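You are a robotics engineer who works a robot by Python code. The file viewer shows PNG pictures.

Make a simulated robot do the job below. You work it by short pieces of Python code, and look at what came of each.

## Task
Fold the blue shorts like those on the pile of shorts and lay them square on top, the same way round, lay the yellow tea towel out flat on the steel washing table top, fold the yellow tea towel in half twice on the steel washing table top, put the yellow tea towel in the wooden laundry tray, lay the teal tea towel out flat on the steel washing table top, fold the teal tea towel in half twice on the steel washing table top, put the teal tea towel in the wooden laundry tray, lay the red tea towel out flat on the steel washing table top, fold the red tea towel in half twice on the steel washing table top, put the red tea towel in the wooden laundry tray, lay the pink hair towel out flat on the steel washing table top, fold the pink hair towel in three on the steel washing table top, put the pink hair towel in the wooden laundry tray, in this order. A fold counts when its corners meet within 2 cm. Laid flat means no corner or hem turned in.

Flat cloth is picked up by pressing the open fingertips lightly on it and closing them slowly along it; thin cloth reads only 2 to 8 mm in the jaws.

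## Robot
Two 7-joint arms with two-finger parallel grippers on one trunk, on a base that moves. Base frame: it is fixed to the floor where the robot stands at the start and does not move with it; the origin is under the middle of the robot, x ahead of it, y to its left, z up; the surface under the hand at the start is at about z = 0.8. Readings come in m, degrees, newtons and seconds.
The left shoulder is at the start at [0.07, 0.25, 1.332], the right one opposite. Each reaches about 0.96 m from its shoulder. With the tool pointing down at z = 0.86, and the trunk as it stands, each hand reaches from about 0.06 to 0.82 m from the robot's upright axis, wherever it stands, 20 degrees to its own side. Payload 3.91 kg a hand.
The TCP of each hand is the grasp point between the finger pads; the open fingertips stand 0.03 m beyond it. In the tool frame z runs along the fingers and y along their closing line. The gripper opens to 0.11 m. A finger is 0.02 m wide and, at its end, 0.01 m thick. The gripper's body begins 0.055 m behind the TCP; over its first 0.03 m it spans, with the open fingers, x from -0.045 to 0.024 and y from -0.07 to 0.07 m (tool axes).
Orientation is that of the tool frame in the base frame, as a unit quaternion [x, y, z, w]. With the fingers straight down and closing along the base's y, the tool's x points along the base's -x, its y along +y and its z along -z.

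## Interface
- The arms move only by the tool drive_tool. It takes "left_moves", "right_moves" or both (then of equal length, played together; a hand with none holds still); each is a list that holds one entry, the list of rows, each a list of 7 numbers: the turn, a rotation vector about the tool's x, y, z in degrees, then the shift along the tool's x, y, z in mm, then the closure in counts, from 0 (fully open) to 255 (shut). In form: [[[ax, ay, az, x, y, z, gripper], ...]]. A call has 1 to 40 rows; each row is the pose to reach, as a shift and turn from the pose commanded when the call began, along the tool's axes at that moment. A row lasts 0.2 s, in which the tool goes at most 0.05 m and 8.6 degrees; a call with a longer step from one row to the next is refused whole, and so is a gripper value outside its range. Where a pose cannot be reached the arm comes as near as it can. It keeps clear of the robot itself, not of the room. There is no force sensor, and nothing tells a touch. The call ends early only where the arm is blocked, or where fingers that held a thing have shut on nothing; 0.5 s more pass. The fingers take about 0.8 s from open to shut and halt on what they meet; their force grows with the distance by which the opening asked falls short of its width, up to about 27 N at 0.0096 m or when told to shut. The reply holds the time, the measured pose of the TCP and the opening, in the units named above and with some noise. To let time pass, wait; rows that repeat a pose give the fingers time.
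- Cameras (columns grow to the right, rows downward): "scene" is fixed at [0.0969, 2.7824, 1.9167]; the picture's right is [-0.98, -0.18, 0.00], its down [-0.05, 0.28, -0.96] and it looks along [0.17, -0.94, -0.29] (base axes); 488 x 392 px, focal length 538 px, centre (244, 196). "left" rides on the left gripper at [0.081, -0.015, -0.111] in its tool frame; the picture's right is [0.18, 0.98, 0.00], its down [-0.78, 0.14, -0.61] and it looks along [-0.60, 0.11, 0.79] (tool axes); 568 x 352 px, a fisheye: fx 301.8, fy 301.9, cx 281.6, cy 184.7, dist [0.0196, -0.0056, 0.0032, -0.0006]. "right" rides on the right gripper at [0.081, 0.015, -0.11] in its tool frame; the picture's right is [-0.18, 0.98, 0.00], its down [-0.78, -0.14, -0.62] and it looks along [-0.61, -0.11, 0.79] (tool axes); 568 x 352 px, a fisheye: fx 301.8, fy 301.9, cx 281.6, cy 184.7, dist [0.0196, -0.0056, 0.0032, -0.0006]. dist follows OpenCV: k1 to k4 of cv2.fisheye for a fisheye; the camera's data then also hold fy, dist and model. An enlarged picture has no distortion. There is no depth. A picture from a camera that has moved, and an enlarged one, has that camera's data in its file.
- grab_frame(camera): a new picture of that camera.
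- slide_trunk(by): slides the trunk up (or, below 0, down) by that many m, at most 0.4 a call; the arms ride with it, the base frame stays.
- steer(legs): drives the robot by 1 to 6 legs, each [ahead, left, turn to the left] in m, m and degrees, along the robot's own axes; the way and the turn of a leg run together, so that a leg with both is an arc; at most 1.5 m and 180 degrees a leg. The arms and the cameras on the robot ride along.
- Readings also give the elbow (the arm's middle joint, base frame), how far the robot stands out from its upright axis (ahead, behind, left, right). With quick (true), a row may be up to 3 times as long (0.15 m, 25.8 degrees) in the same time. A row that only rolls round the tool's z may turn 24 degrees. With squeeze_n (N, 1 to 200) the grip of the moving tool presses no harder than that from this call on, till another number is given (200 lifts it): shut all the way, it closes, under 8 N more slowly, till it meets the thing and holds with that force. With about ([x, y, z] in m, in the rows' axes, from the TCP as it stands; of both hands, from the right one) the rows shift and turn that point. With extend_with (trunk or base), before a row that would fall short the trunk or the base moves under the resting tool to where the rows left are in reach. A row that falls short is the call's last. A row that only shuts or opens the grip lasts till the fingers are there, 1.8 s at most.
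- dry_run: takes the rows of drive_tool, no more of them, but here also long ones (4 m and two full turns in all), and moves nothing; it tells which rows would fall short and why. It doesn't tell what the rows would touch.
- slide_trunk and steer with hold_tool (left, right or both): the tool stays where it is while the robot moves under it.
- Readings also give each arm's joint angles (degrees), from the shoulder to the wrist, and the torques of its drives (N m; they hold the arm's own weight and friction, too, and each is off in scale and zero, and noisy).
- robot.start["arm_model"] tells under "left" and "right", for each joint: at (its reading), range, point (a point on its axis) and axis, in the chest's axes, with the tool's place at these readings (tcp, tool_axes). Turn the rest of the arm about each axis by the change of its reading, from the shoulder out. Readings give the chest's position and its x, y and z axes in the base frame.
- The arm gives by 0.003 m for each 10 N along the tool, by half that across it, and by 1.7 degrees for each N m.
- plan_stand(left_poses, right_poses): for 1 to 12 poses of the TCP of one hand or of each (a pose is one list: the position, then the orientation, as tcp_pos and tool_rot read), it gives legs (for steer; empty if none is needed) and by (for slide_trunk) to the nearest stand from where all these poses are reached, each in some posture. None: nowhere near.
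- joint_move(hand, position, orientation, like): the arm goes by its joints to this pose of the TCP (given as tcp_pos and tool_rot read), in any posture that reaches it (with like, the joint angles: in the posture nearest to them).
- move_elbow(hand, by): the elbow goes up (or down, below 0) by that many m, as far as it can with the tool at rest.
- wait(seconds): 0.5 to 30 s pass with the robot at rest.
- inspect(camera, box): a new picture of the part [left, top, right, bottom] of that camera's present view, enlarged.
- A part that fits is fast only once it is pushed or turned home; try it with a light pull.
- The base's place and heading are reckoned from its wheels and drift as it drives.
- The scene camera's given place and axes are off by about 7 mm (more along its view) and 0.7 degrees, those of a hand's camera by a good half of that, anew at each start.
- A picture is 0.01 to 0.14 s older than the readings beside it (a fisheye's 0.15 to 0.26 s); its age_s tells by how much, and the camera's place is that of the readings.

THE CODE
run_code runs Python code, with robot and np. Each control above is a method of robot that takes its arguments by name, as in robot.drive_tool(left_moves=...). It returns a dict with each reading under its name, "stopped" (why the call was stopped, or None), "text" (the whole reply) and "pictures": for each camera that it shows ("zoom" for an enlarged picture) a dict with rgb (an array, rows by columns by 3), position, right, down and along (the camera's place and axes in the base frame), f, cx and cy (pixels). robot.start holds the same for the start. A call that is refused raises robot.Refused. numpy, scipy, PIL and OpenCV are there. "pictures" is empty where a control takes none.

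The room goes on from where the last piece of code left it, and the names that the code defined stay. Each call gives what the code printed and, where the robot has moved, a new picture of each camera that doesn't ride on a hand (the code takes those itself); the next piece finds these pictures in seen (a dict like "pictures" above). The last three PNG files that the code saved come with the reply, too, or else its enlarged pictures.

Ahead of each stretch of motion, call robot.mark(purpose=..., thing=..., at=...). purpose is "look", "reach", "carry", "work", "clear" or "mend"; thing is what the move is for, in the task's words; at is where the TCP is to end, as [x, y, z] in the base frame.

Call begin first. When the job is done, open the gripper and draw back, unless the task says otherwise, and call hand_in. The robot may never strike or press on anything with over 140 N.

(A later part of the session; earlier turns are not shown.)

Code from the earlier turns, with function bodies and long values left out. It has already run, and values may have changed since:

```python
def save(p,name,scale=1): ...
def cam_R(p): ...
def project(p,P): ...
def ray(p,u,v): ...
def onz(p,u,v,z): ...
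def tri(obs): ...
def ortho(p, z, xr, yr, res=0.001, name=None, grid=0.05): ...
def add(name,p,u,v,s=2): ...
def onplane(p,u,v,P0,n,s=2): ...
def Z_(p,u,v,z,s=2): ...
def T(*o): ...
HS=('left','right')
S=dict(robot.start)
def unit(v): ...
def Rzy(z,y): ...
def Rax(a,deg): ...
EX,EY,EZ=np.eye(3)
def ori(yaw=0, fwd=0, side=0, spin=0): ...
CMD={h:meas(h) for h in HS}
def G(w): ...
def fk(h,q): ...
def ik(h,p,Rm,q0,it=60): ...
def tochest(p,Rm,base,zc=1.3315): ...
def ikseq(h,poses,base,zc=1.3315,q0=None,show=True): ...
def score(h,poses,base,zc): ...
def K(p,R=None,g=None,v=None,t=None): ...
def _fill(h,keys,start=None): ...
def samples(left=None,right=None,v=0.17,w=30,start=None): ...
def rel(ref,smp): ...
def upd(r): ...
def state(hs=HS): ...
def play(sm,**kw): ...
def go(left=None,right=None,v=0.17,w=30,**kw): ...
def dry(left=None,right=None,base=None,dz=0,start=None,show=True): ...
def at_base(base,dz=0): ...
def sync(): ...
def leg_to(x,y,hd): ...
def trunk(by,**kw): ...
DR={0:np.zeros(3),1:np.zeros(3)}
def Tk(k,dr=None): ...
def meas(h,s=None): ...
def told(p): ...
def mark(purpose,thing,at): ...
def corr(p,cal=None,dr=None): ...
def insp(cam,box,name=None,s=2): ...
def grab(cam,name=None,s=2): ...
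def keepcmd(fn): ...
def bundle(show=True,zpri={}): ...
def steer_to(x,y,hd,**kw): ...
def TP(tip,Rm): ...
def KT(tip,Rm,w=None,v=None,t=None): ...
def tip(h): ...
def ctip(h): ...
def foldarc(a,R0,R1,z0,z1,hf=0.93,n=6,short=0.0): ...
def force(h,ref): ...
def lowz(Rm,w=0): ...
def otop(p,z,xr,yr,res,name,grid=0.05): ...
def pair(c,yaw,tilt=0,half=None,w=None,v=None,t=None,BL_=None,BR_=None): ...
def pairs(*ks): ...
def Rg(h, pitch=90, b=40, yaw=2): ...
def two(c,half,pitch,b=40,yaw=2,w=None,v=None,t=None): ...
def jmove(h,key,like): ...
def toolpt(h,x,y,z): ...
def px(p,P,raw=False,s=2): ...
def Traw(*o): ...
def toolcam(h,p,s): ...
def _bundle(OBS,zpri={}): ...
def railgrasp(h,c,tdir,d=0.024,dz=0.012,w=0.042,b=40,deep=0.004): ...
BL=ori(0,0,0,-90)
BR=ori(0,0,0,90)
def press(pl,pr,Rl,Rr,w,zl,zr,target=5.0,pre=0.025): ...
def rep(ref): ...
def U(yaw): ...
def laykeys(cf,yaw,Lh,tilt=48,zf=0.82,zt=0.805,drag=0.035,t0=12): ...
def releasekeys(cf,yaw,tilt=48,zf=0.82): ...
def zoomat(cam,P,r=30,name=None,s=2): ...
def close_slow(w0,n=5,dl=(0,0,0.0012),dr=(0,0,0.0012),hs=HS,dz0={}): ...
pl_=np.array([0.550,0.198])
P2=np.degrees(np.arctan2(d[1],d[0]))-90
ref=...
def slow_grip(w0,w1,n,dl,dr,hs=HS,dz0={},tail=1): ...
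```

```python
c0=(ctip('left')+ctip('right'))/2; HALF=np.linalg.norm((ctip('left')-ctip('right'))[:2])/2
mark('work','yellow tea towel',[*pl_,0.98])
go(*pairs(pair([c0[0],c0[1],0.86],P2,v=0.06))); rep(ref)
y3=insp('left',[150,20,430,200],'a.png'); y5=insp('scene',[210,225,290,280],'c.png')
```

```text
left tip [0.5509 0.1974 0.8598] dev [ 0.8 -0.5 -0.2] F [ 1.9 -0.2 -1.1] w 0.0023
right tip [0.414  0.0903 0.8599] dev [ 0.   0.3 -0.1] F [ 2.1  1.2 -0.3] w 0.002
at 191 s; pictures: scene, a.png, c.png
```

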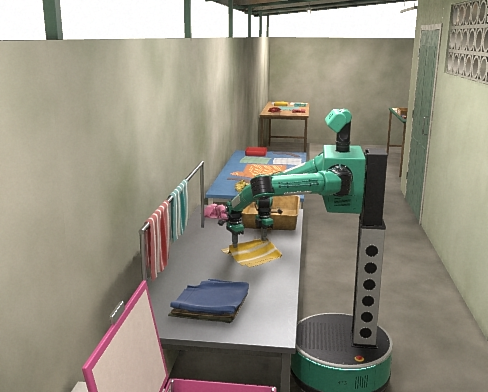

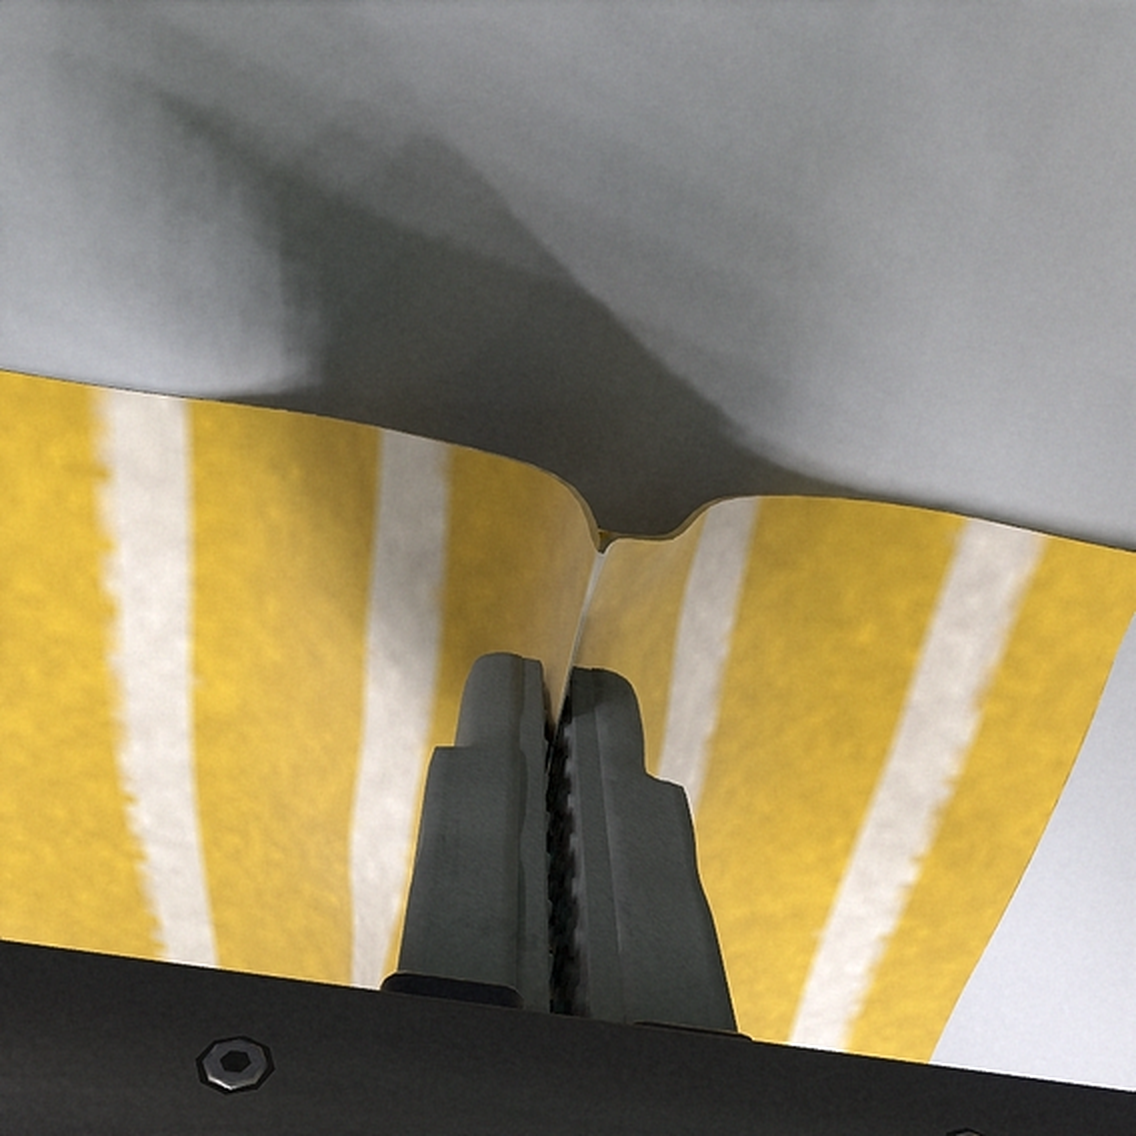

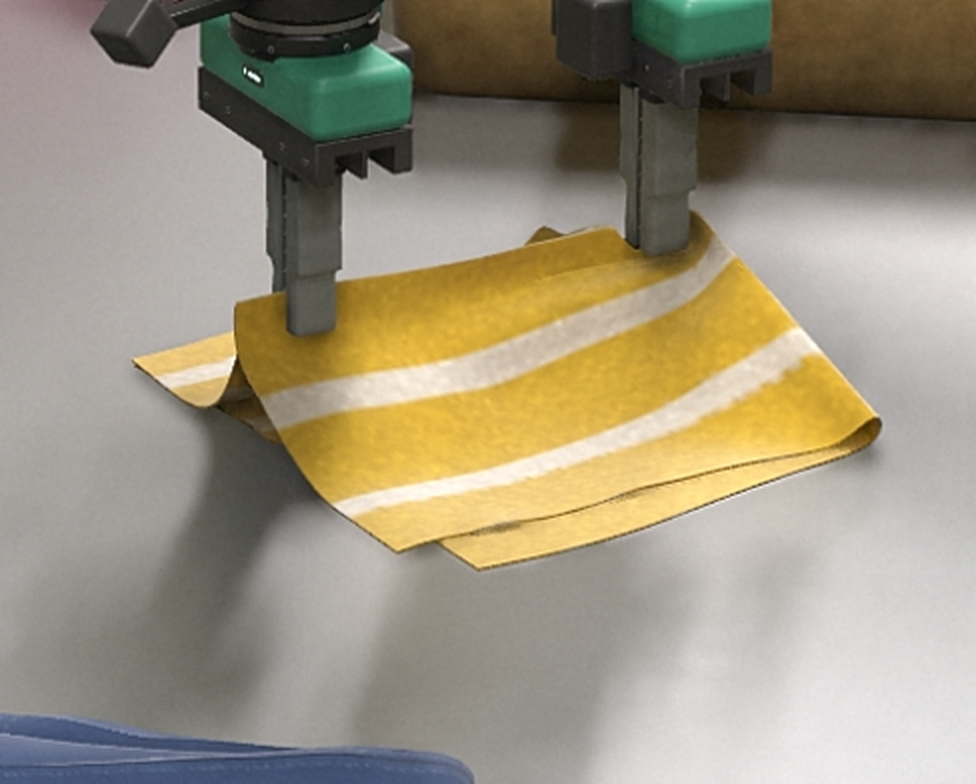

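```python
mark('mend','yellow tea towel',[0.32,0.18,0.84])
k=pairs(pair([c0[0],c0[1],0.812],P2,v=0.08),pair([c0[0],c0[1],0.814],P2,w=0.05,t=0.8),pair([c0[0]-0.01,c0[1]-0.01,0.89],P2+15,half=0.10,w=0.05),pair([0.41,0.085,0.93],38,half=0.13,w=0.05))
r=dry(*k)
if 'every row' in r['text']:
    go(*k,v=0.14,w=38); state()
    y3=insp('left',[60,0,508,240]); y4=insp('right',[60,0,508,240]); y5=insp('scene',[200,215,300,285],'c.png')
    otop(y3,0.81,(0.24,0.74),(-0.1,0.38),0.0005,'a.png'); otop(y4,0.81,(0.24,0.74),(-0.1,0.38),0.0005,'b.png')
```

```text
22 rows: every row is in reach
left p [0.3311 0.1861 0.9605] dev mm [ 1.1 -1.4  0.5] rot 0.2 w 0.0491 q [ 103.   40. -124.  136.   78.  -65.   41.] elb [0.34 0.52 1.31]
right p [ 0.4899 -0.0179  0.9598] dev mm [-0.2 -0.5 -0.2] rot 0.2 w 0.0491 q [ 79.  26. -91. 105.  78. -87. -46.] elb [ 0.42 -0.39  1.18]
t 195.3 chest [-0.0183, 0.0071, 1.2507] base [-0.025, 0.0061, 1.7]
at 195 s; pictures: scene, c.png, a.png, b.png
```

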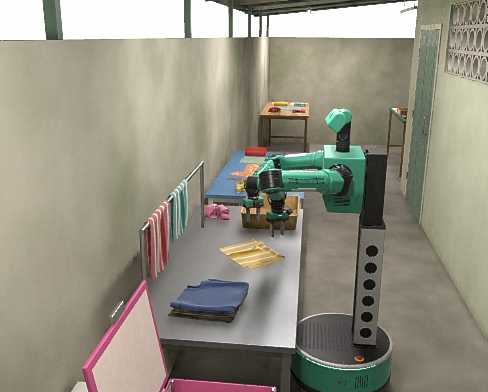

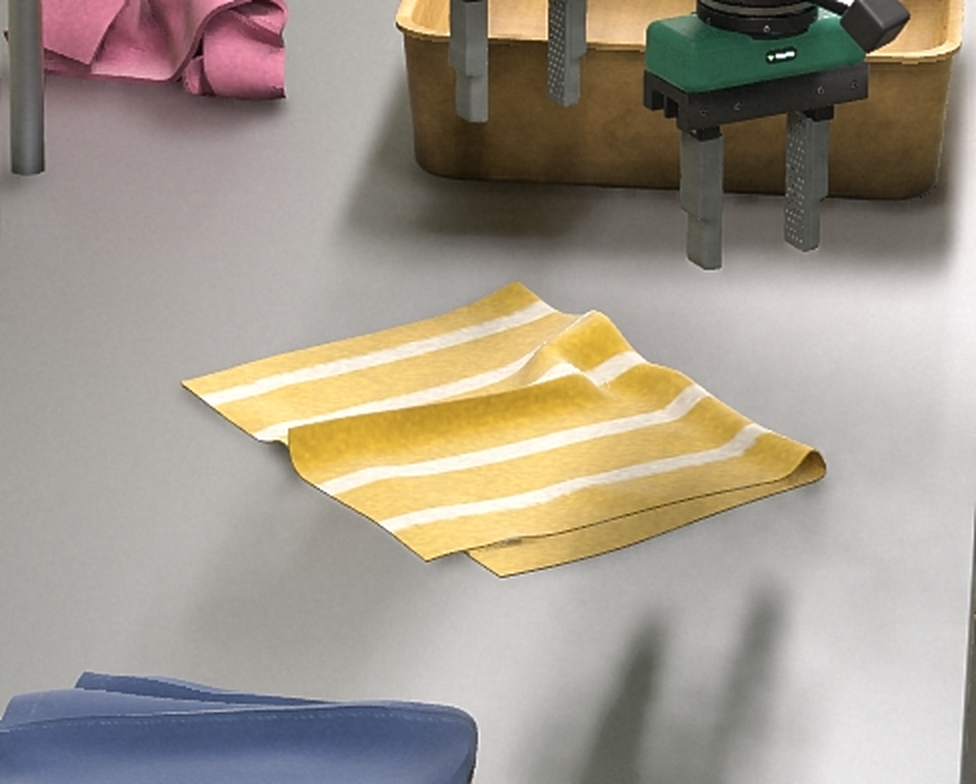

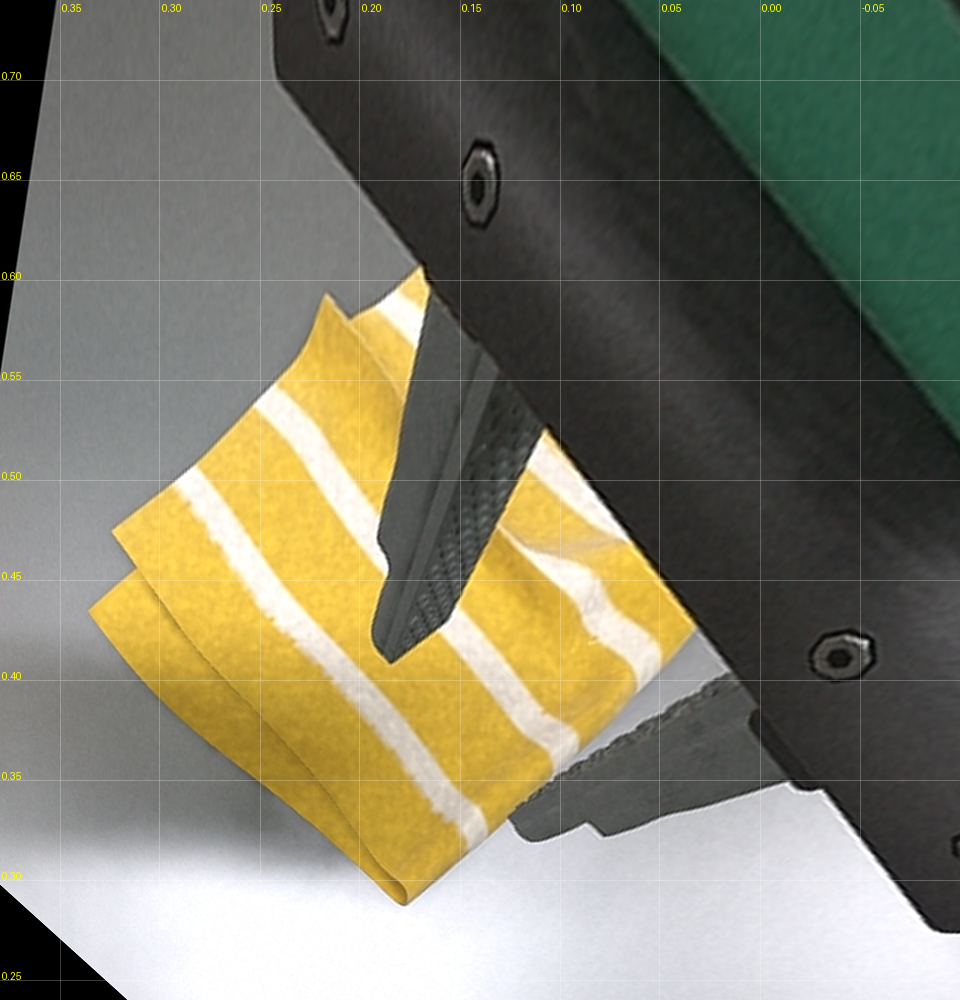

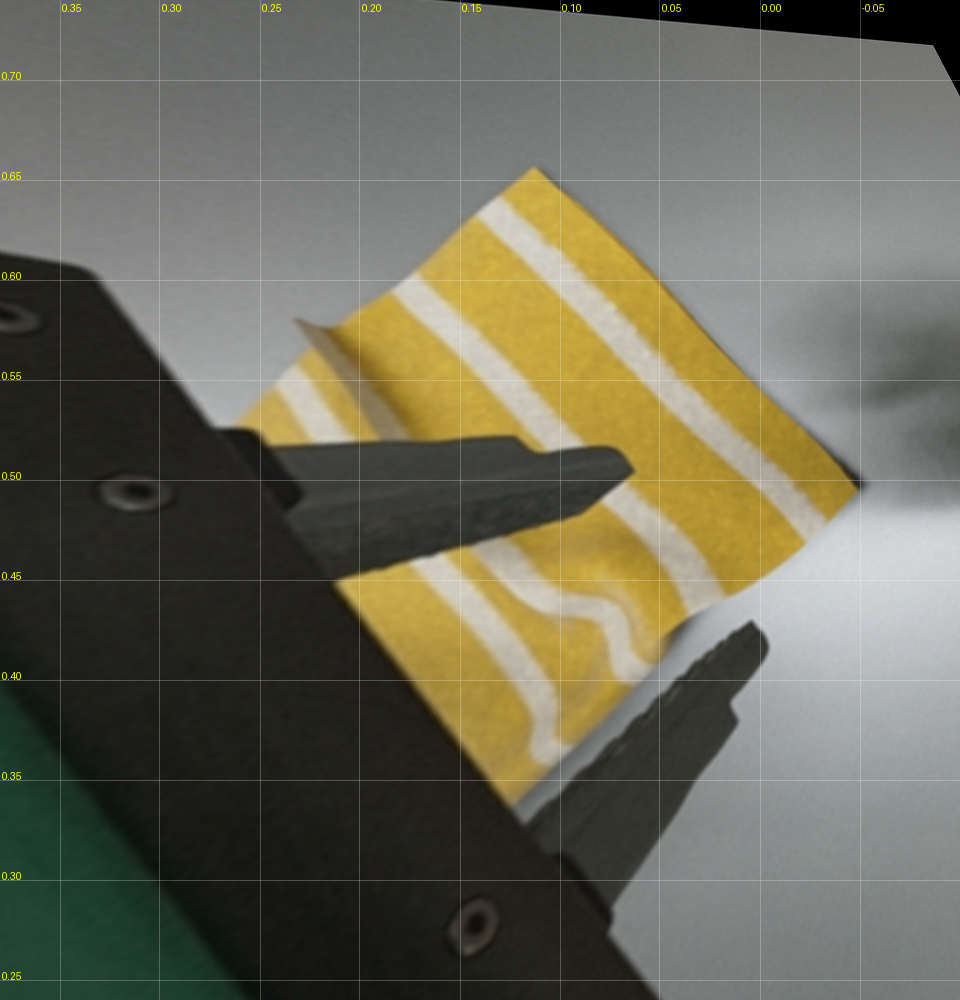

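```python
def edgepinch(el,er,inl,inr,Rl,Rr,bite=0.022,out=0.016,zl=0.8055,zr=0.800,pre=0.025):
    # el, er: points on the cloth's edge; inl, inr: unit vectors into the cloth
    w=bite+out; f=lambda e,n: np.array(e[:2])+np.array(n[:2])*(bite-w/2)
    return press(f(el,inl),f(er,inr),Rl,Rr,w,zl,zr,pre=pre),w
def edgeclose(w,inl,inr,n=6,wend=0.004,up=0.0008):
    s=(w-wend)/2; sm={}
    for h,d in zip(HS,(inl,inr)):
        p,Rm=CMD[h]; ws=list(np.linspace(w,0.013,n+1)[1:])+[0,0]; d=np.array([d[0],d[1],0.])
        sm[h]=[(p+d*min(s,(w-x)/2)+EZ*up*(i+1)/len(ws),Rm,G(x)) for i,x in enumerate(ws)]
    return play(sm)
u=U(42.4); Y=Rax(EZ,42.4)
ref,w=edgepinch([0.303,0.162],[0.480,-0.033],u,u,Y@BL,Y@BR,bite=0.024,out=0.018)
y3=grab('left','a.png'); y4=grab('right','b.png')
```

```text
left tip [0.3061 0.1631 0.806 ] dev [ 0.9 -1.1  0.5] F [ 3.8 -4.5 -9.7] w 0.0413
right tip [ 0.4822 -0.0319  0.8027] dev [-0.1 -1.1  2.7] F [3.  0.8 5.6] w 0.0421
at 197 s; pictures: scene, a.png, b.png
```

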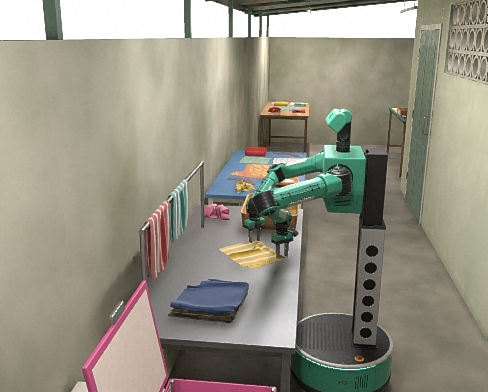

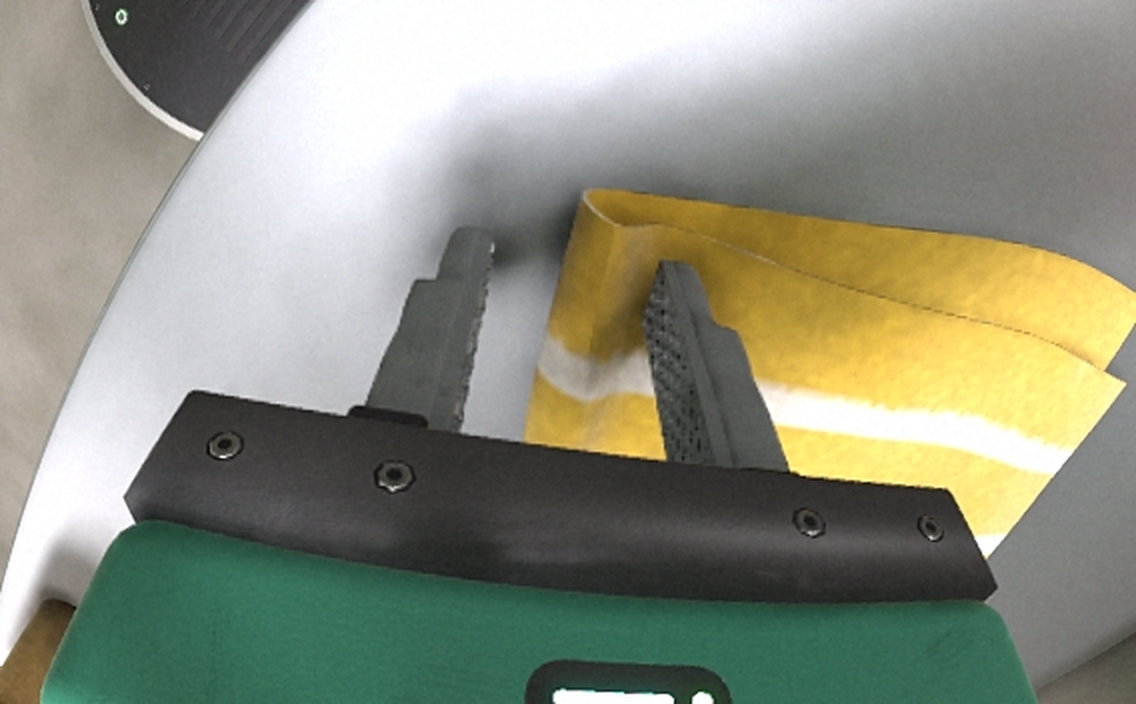

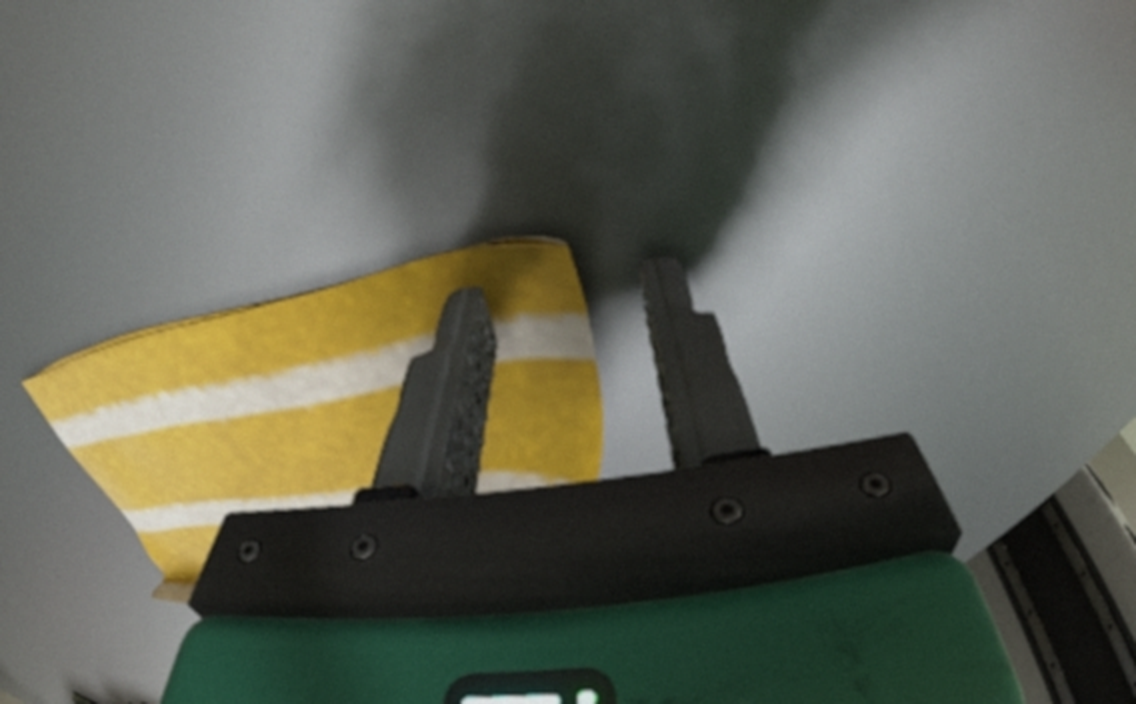

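```python
edgeclose(w,u*0.0,u,n=5); rep(ref); print(S['clock'])
a_,b_=ctip('left'),ctip('right'); c0=(a_+b_)/2; d=(a_-b_); HALF=np.linalg.norm(d[:2])/2; P0=np.degrees(np.arctan2(d[1],d[0]))-90; print(c0,HALF,P0)
y3=insp('left',[230,60,370,170],'a.png',1.3); y4=insp('right',[210,80,350,190],'b.png',1.3)
```

```text
left tip [0.3057 0.1631 0.8066] dev [ 0.6 -1.   0.3] F [ 3.6 -5.5 -9.4] w 0.0023
right tip [ 0.4961 -0.0184  0.8028] dev [-0.2 -0.4  2. ] F [ 0.7 -0.8  6.2] w 0.0047
198.7
[0.4007 0.0729 0.8035] 0.13198983855685095 46.357212210832756
at 199 s; pictures: scene, a.png, b.png
```

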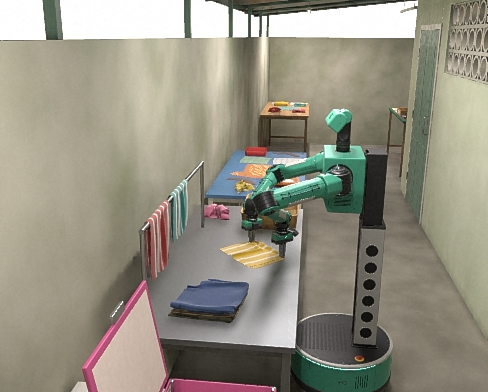

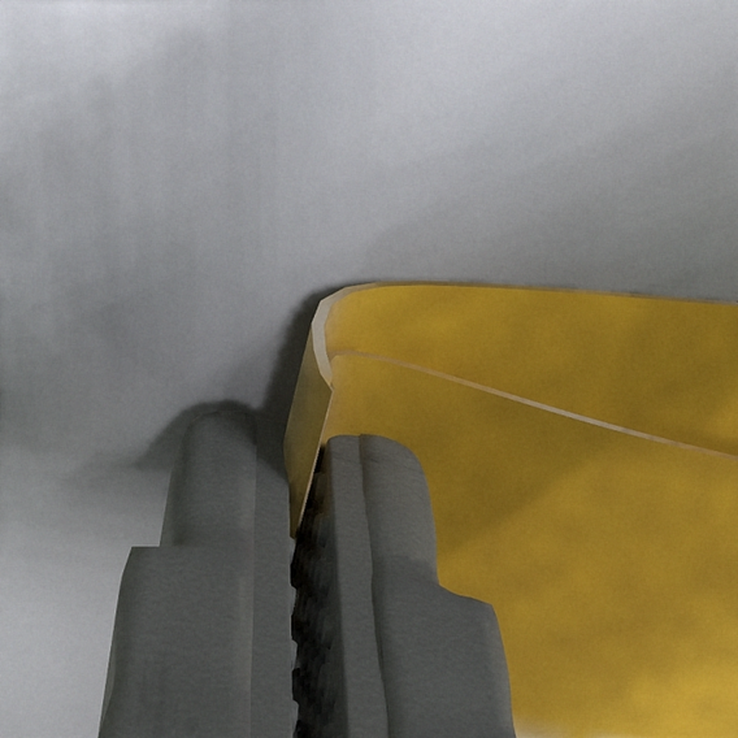

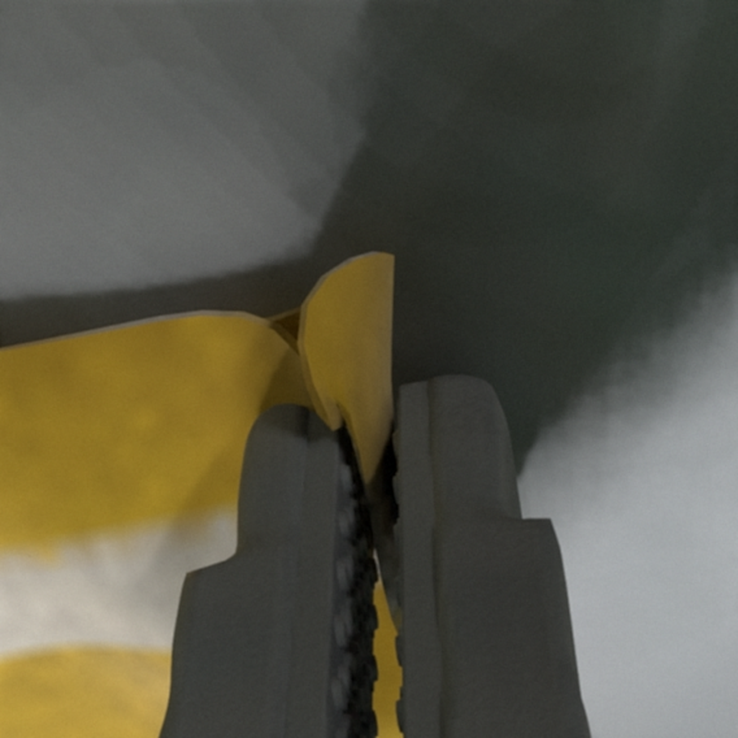

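```python
HALF=0.133
k=pairs(pair([c0[0]+0.01,c0[1]+0.01,0.86],P0-1,v=0.08),pair([0.44,0.11,1.0],38),pair([0.36,0.085,1.06],16,0),pair([0.285,0.07,1.05],10,-8))
def laykeys(cf,yaw,Lh,tilt=48,zf=0.82,zt=0.805,drag=0.035,t0=12,sg=1):
    u=U(yaw)*sg; cf=np.array([cf[0],cf[1],0]); e=Lh+drag
    P=lambda s,z,t,v=None: pair(cf+u*s+EZ*z,yaw,t*sg,v=v)
    return [P(e+0.015,zt+Lh+0.02,t0),P(e-0.01,zt+Lh-0.01,t0+3,0.08),P(e-0.055,zt+Lh-0.035,t0+8,0.10),P((e-0.055)/2+0.012,(zt+Lh-0.035+zf)/2,(t0+8+tilt)/2),P(0.028,zf+0.014,tilt-2),P(0,zf,tilt,0.07)]
lay=pairs(*laykeys([0.55,0.115],10,0.222,tilt=42,t0=8,sg=-1)[1:])
r=dry(k[0]+lay[0],k[1]+lay[1])
```

```text
30 rows: left hand would fall short: row 15 (row 15: joint 4 at its end (1 is at the shoulder); short by 0.009 m and 1.0 degrees; another posture of the arm reaches the last pose; with extend_with the robot looks for a place from which the rows are in reach)
at 199 s; pictures: scene
```

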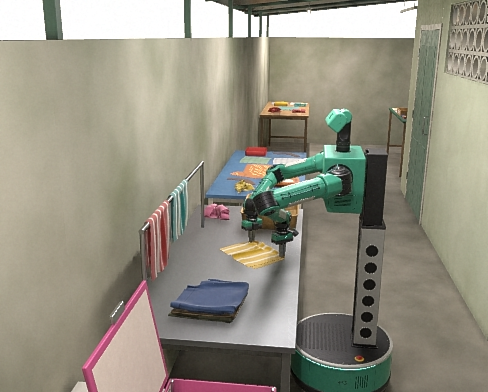

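```python
k=pairs(pair([c0[0]+0.01,c0[1]+0.01,0.86],P0-1,v=0.08),pair([0.44,0.11,1.0],38),pair([0.38,0.075,1.06],16,-6),pair([0.305,0.06,1.05],8,-15))
lay=pairs(*laykeys([0.562,0.096],8,0.222,tilt=42,t0=15,sg=-1,drag=0.025)[1:])
r=dry(k[0]+lay[0],k[1]+lay[1])
if 'every row' in r['text']:
    go(*k,v=0.14); state()
    y3=insp('left',[200,0,380,150],'a.png',1.5); y4=insp('right',[190,0,370,160],'b.png',1.5); y5=insp('scene',[240,170,330,275],'c.png')
```

```text
30 rows: every row is in reach
left p [0.295  0.1914 1.079 ] dev mm [ 0.8 -1.4  0. ] rot 0.4 w 0.0023 q [ 110.   48. -109.  137.  112.  -78.   -1.] elb [0.3  0.55 1.34]
right p [ 0.3315 -0.0712  1.0787] dev mm [ 0.3 -0.6 -0.3] rot 0.3 w 0.0027 q [ 85.  34. -82. 128. 105. -96.  -0.] elb [ 0.4  -0.44  1.22]
t 202.8 chest [-0.0186, 0.0072, 1.2503] base [-0.025, 0.0061, 1.7]
at 205 s; pictures: scene, a.png, b.png, c.png
```

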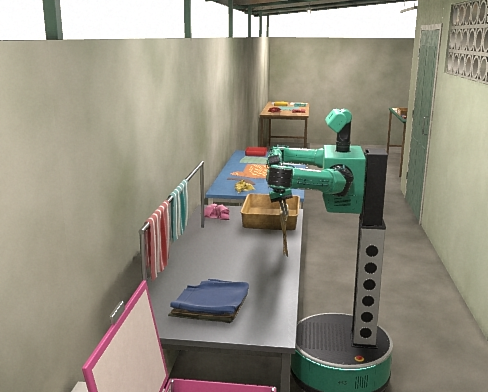

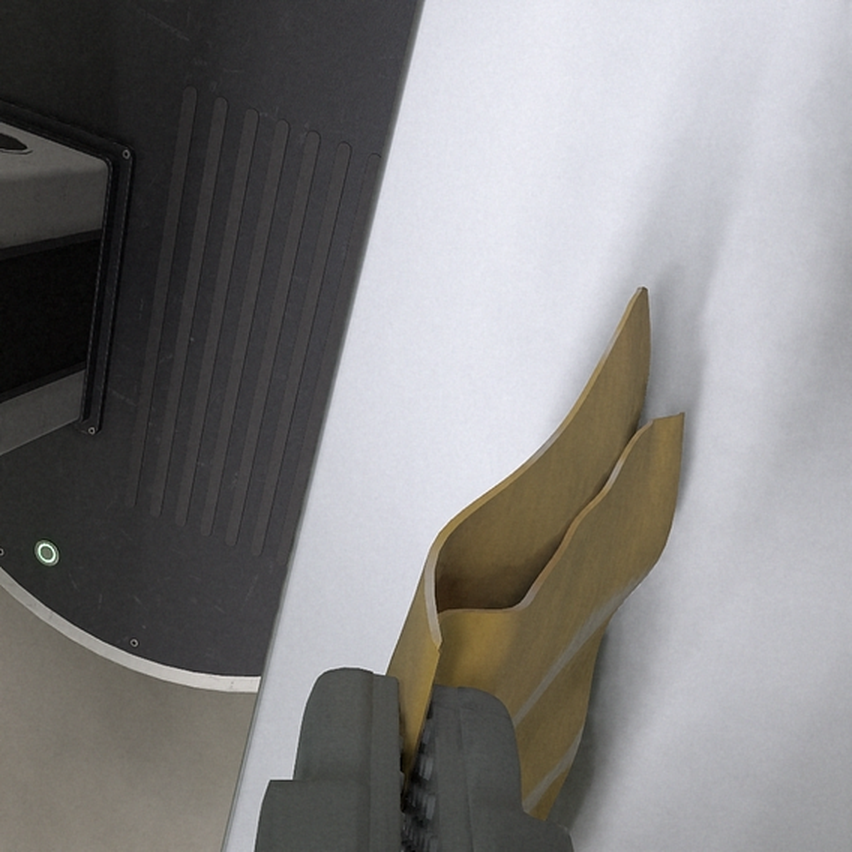

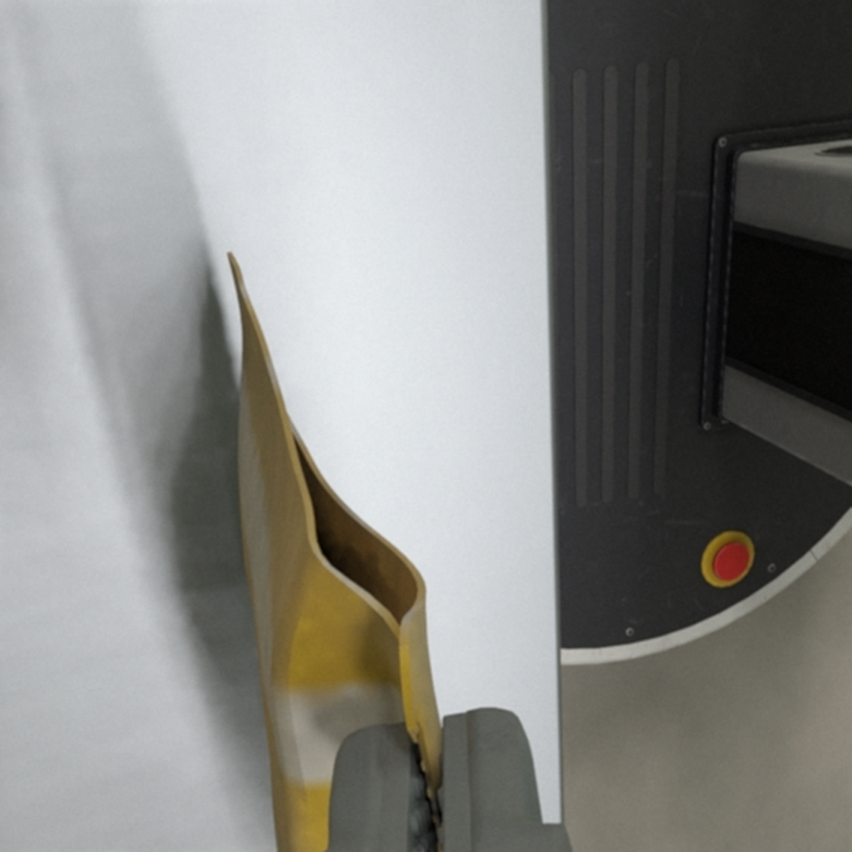

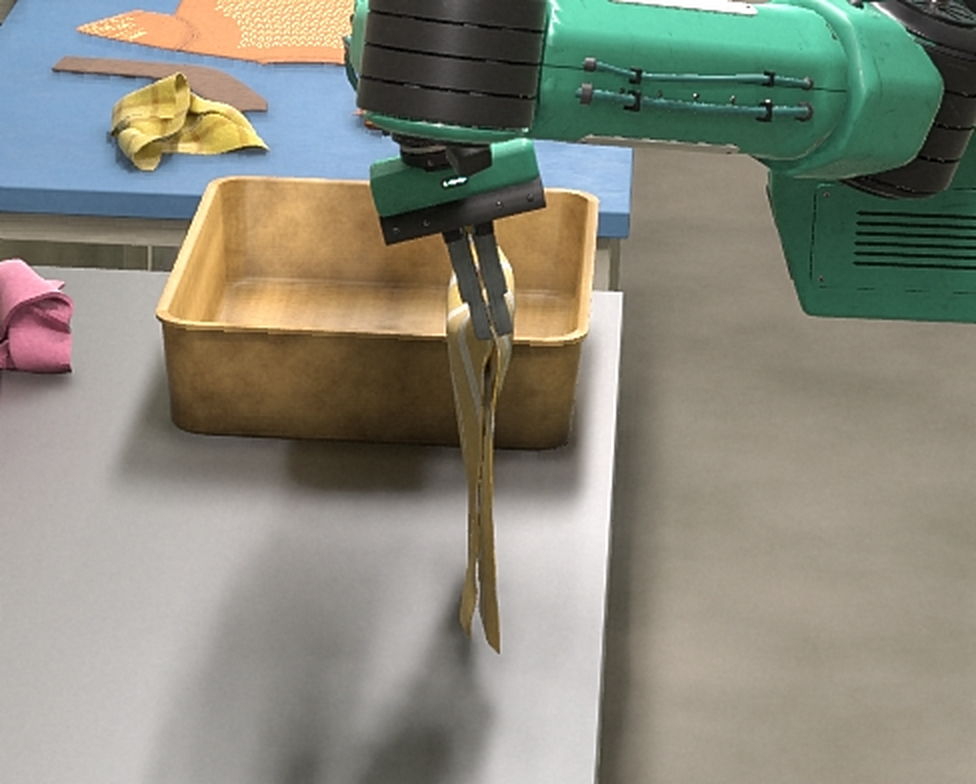

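```python
def T2(*o):
    X,e=tri([(corr(p),(u+.5)/s-.5,(v+.5)/s-.5) for p,u,v,s in o]); return X,e
print(T2((y3,643,288,1.5),(y5,500,653,2)),T2((y3,684,413,1.5),(y5,467,637,2)))
print(Z_(y4,230,253,0.828,1.5))
```

```text
(array([0.2853, 0.2175, 0.8251]), [0.0014, 0.0014]) (array([0.3094, 0.1939, 0.8256]), [0.0006, 0.0006])
[ 0.3215 -0.1096  0.828 ]
at 205 s; pictures: none, as the robot has not moved
```

```python
P1=25; C1=np.array([0.47,0.12,0]); cf=C1-U(P1)*0.099
lk=laykeys(cf,P1,0.224); lay=pairs(pair([0.47,0.13,1.06],18,0),*lk); rl=pairs(*releasekeys(cf,P1))
hov=pairs(pair(C1-U(P1)*0.08+EZ*0.92+U(P1+90)*0.02,P1-25,20,w=0.04),pair(C1+EZ*0.94+U(P1+90)*0.08,P1-90,0,half=0.11,w=0.04))
f2=pairs(pair(C1+EZ*0.805+U(P1+90)*0.14,P1-90,0,half=0.097),pair(C1+EZ*0.93,P1-90,-10,half=0.097),pair(C1+EZ*0.82-U(P1+90)*0.14,P1-90,-25,half=0.097))
r=dry(lay[0]+rl[0]+hov[0]+f2[0],lay[1]+rl[1]+hov[1]+f2[1])
if 'every row' in r['text']:
    go(lay[0]+rl[0],lay[1]+rl[1],v=0.14); go(*hov,v=0.15,w=38); state()
    y3=insp('left',[60,0,508,240]); y4=insp('right',[60,0,508,240]); y5=insp('scene',[200,215,300,285],'c.png')
    otop(y3,0.808,(0.24,0.74),(-0.1,0.38),0.0005,'a.png'); otop(y4,0.806,(0.24,0.74),(-0.1,0.38),0.0005,'b.png')
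```

```text
65 rows: left hand would fall short: row 22 (row 22: joint 4 at its end (1 is at the shoulder); short by 0.011 m and 2.0 degrees; another posture of the arm reaches the last pose; with extend_with the robot looks for a place from which the rows are in reach)
at 205 s; pictures: scene
```

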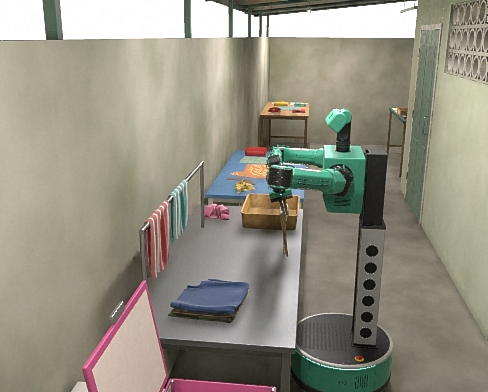

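```python
state()
for h in HS: print(h,tip(h),ctip(h))
z=insp('scene',[170,170,330,300],'sc.png',2)
pl=grab('left','l.png'); pr=grab('right','r.png')
print(DR if 'DR' in globals() else None)
```

```text
left p [0.295  0.1914 1.079 ] dev mm [ 0.8 -1.4  0. ] rot 0.4 w 0.0023 q [ 110.   48. -109.  137.  112.  -78.   -1.] elb [0.3  0.55 1.34]
right p [ 0.3315 -0.0712  1.0787] dev mm [ 0.3 -0.6 -0.3] rot 0.3 w 0.0027 q [ 85.  34. -82. 128. 105. -96.  -0.] elb [ 0.4  -0.44  1.22]
t 202.8 chest [-0.0186, 0.0072, 1.2503] base [-0.025, 0.0061, 1.7]
left [0.2873 0.1905 1.05  ] [0.2865 0.1917 1.05  ]
right [ 0.3237 -0.0722  1.0498] [ 0.3235 -0.0717  1.05  ]
{0: array([0., 0., 0.]), 1: array([-0.0006,  0.0061,  0.0004]), 2: array([0.0022, 0.0059, 0.    ]), 3: array([-0.0126,  0.0055,  0.0078])}
at 205 s; pictures: sc.png, l.png, r.png
```

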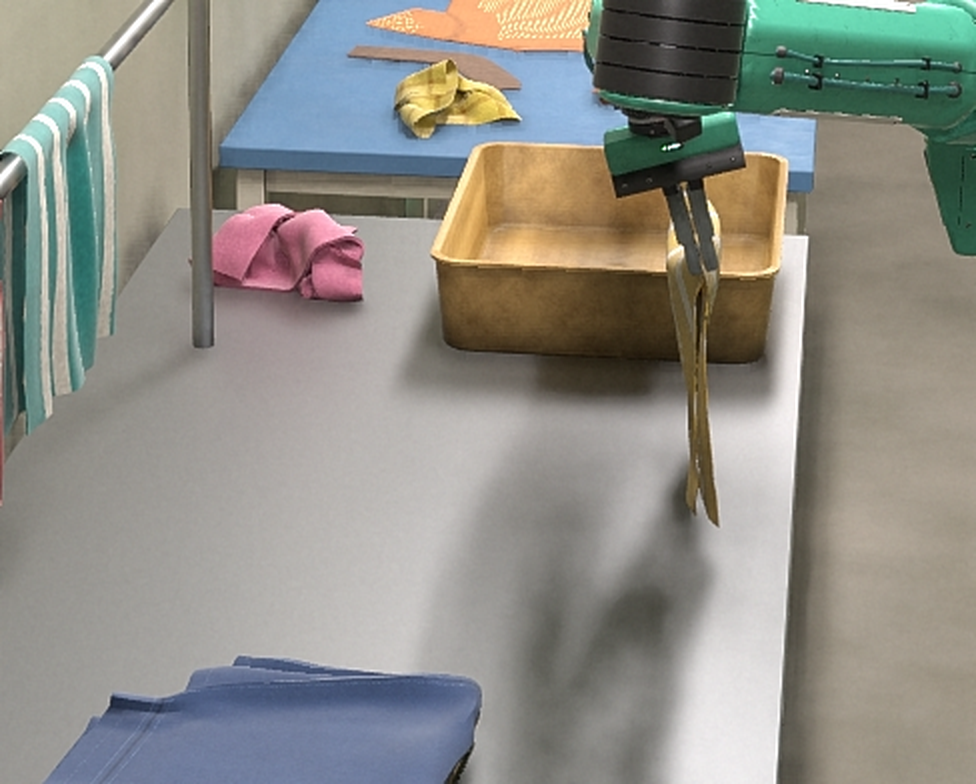

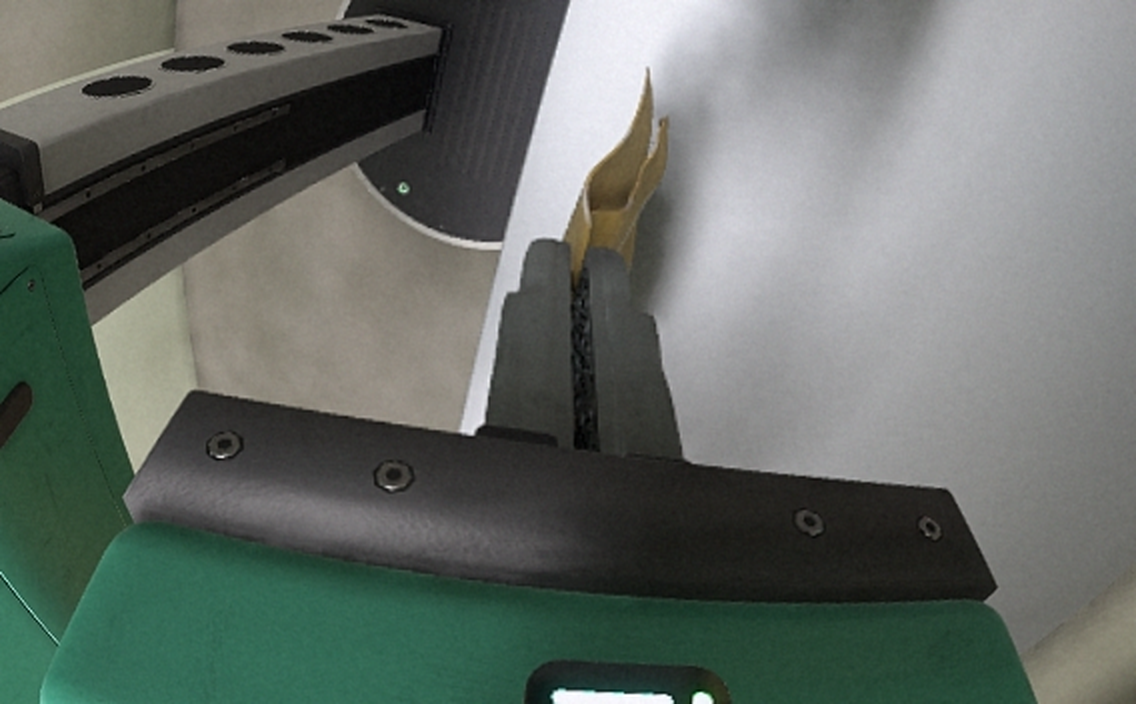

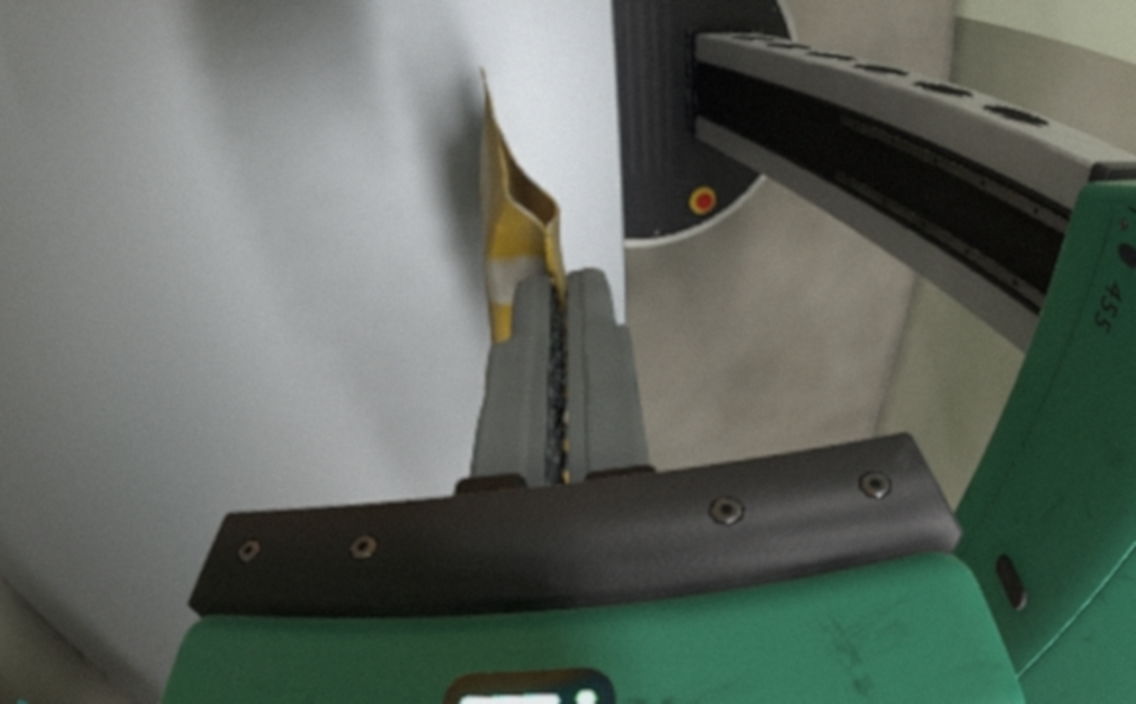

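```python
P1=27; C1=np.array([0.495,0.13,0]); cf=C1-U(P1)*0.099
lay=pairs(pair([0.49,0.14,1.06],19,0),*laykeys(cf,P1,0.224))
rl=pairs(*releasekeys(cf,P1))
r=dry(lay[0]+rl[0],lay[1]+rl[1])
for k in lay[0]+rl[0]: print(k['p']+0.03*k['R'][:,2])
print(cf)
```

```text
33 rows: every row is in reach
[0.4467 0.2658 1.06  ]
[0.5905 0.328  1.049 ]
[0.5683 0.3166 1.019 ]
[0.5282 0.2962 0.994 ]
[0.448  0.2553 0.907 ]
[0.3714 0.2163 0.834 ]
[0.3464 0.2036 0.82  ]
[0.3437 0.2022 0.826 ]
[0.3108 0.1854 0.84  ]
[0.4068 0.0851 0.    ]
at 205 s; pictures: scene
```

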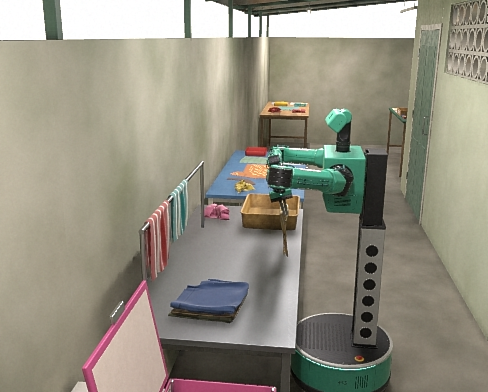

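```python
mark('work','yellow tea towel',[cf[0],cf[1],0.84])
ok=go(*lay); state()
z=insp('scene',[200,215,300,285],'sc.png',2)
pl=grab('left','l.png'); pr=grab('right','r.png')
```

```text
left p [0.3276 0.1917 0.8403] dev mm [ 1.1 -1.7  0.2] rot 0.2 w 0.0027 q [  70.   24. -132.  131.   16. -111.   58.] elb [0.38 0.42 1.11]
right p [ 0.4472 -0.0442  0.8403] dev mm [-0.1 -0.7  0.2] rot 0.3 w 0.0027 q [  55.   39. -102.  121.   -1.  -63.   -8.] elb [ 0.32 -0.47  1.06]
t 211.5 chest [-0.019, 0.0065, 1.252] base [-0.025, 0.0061, 1.7]
at 212 s; pictures: scene, sc.png, l.png, r.png
```

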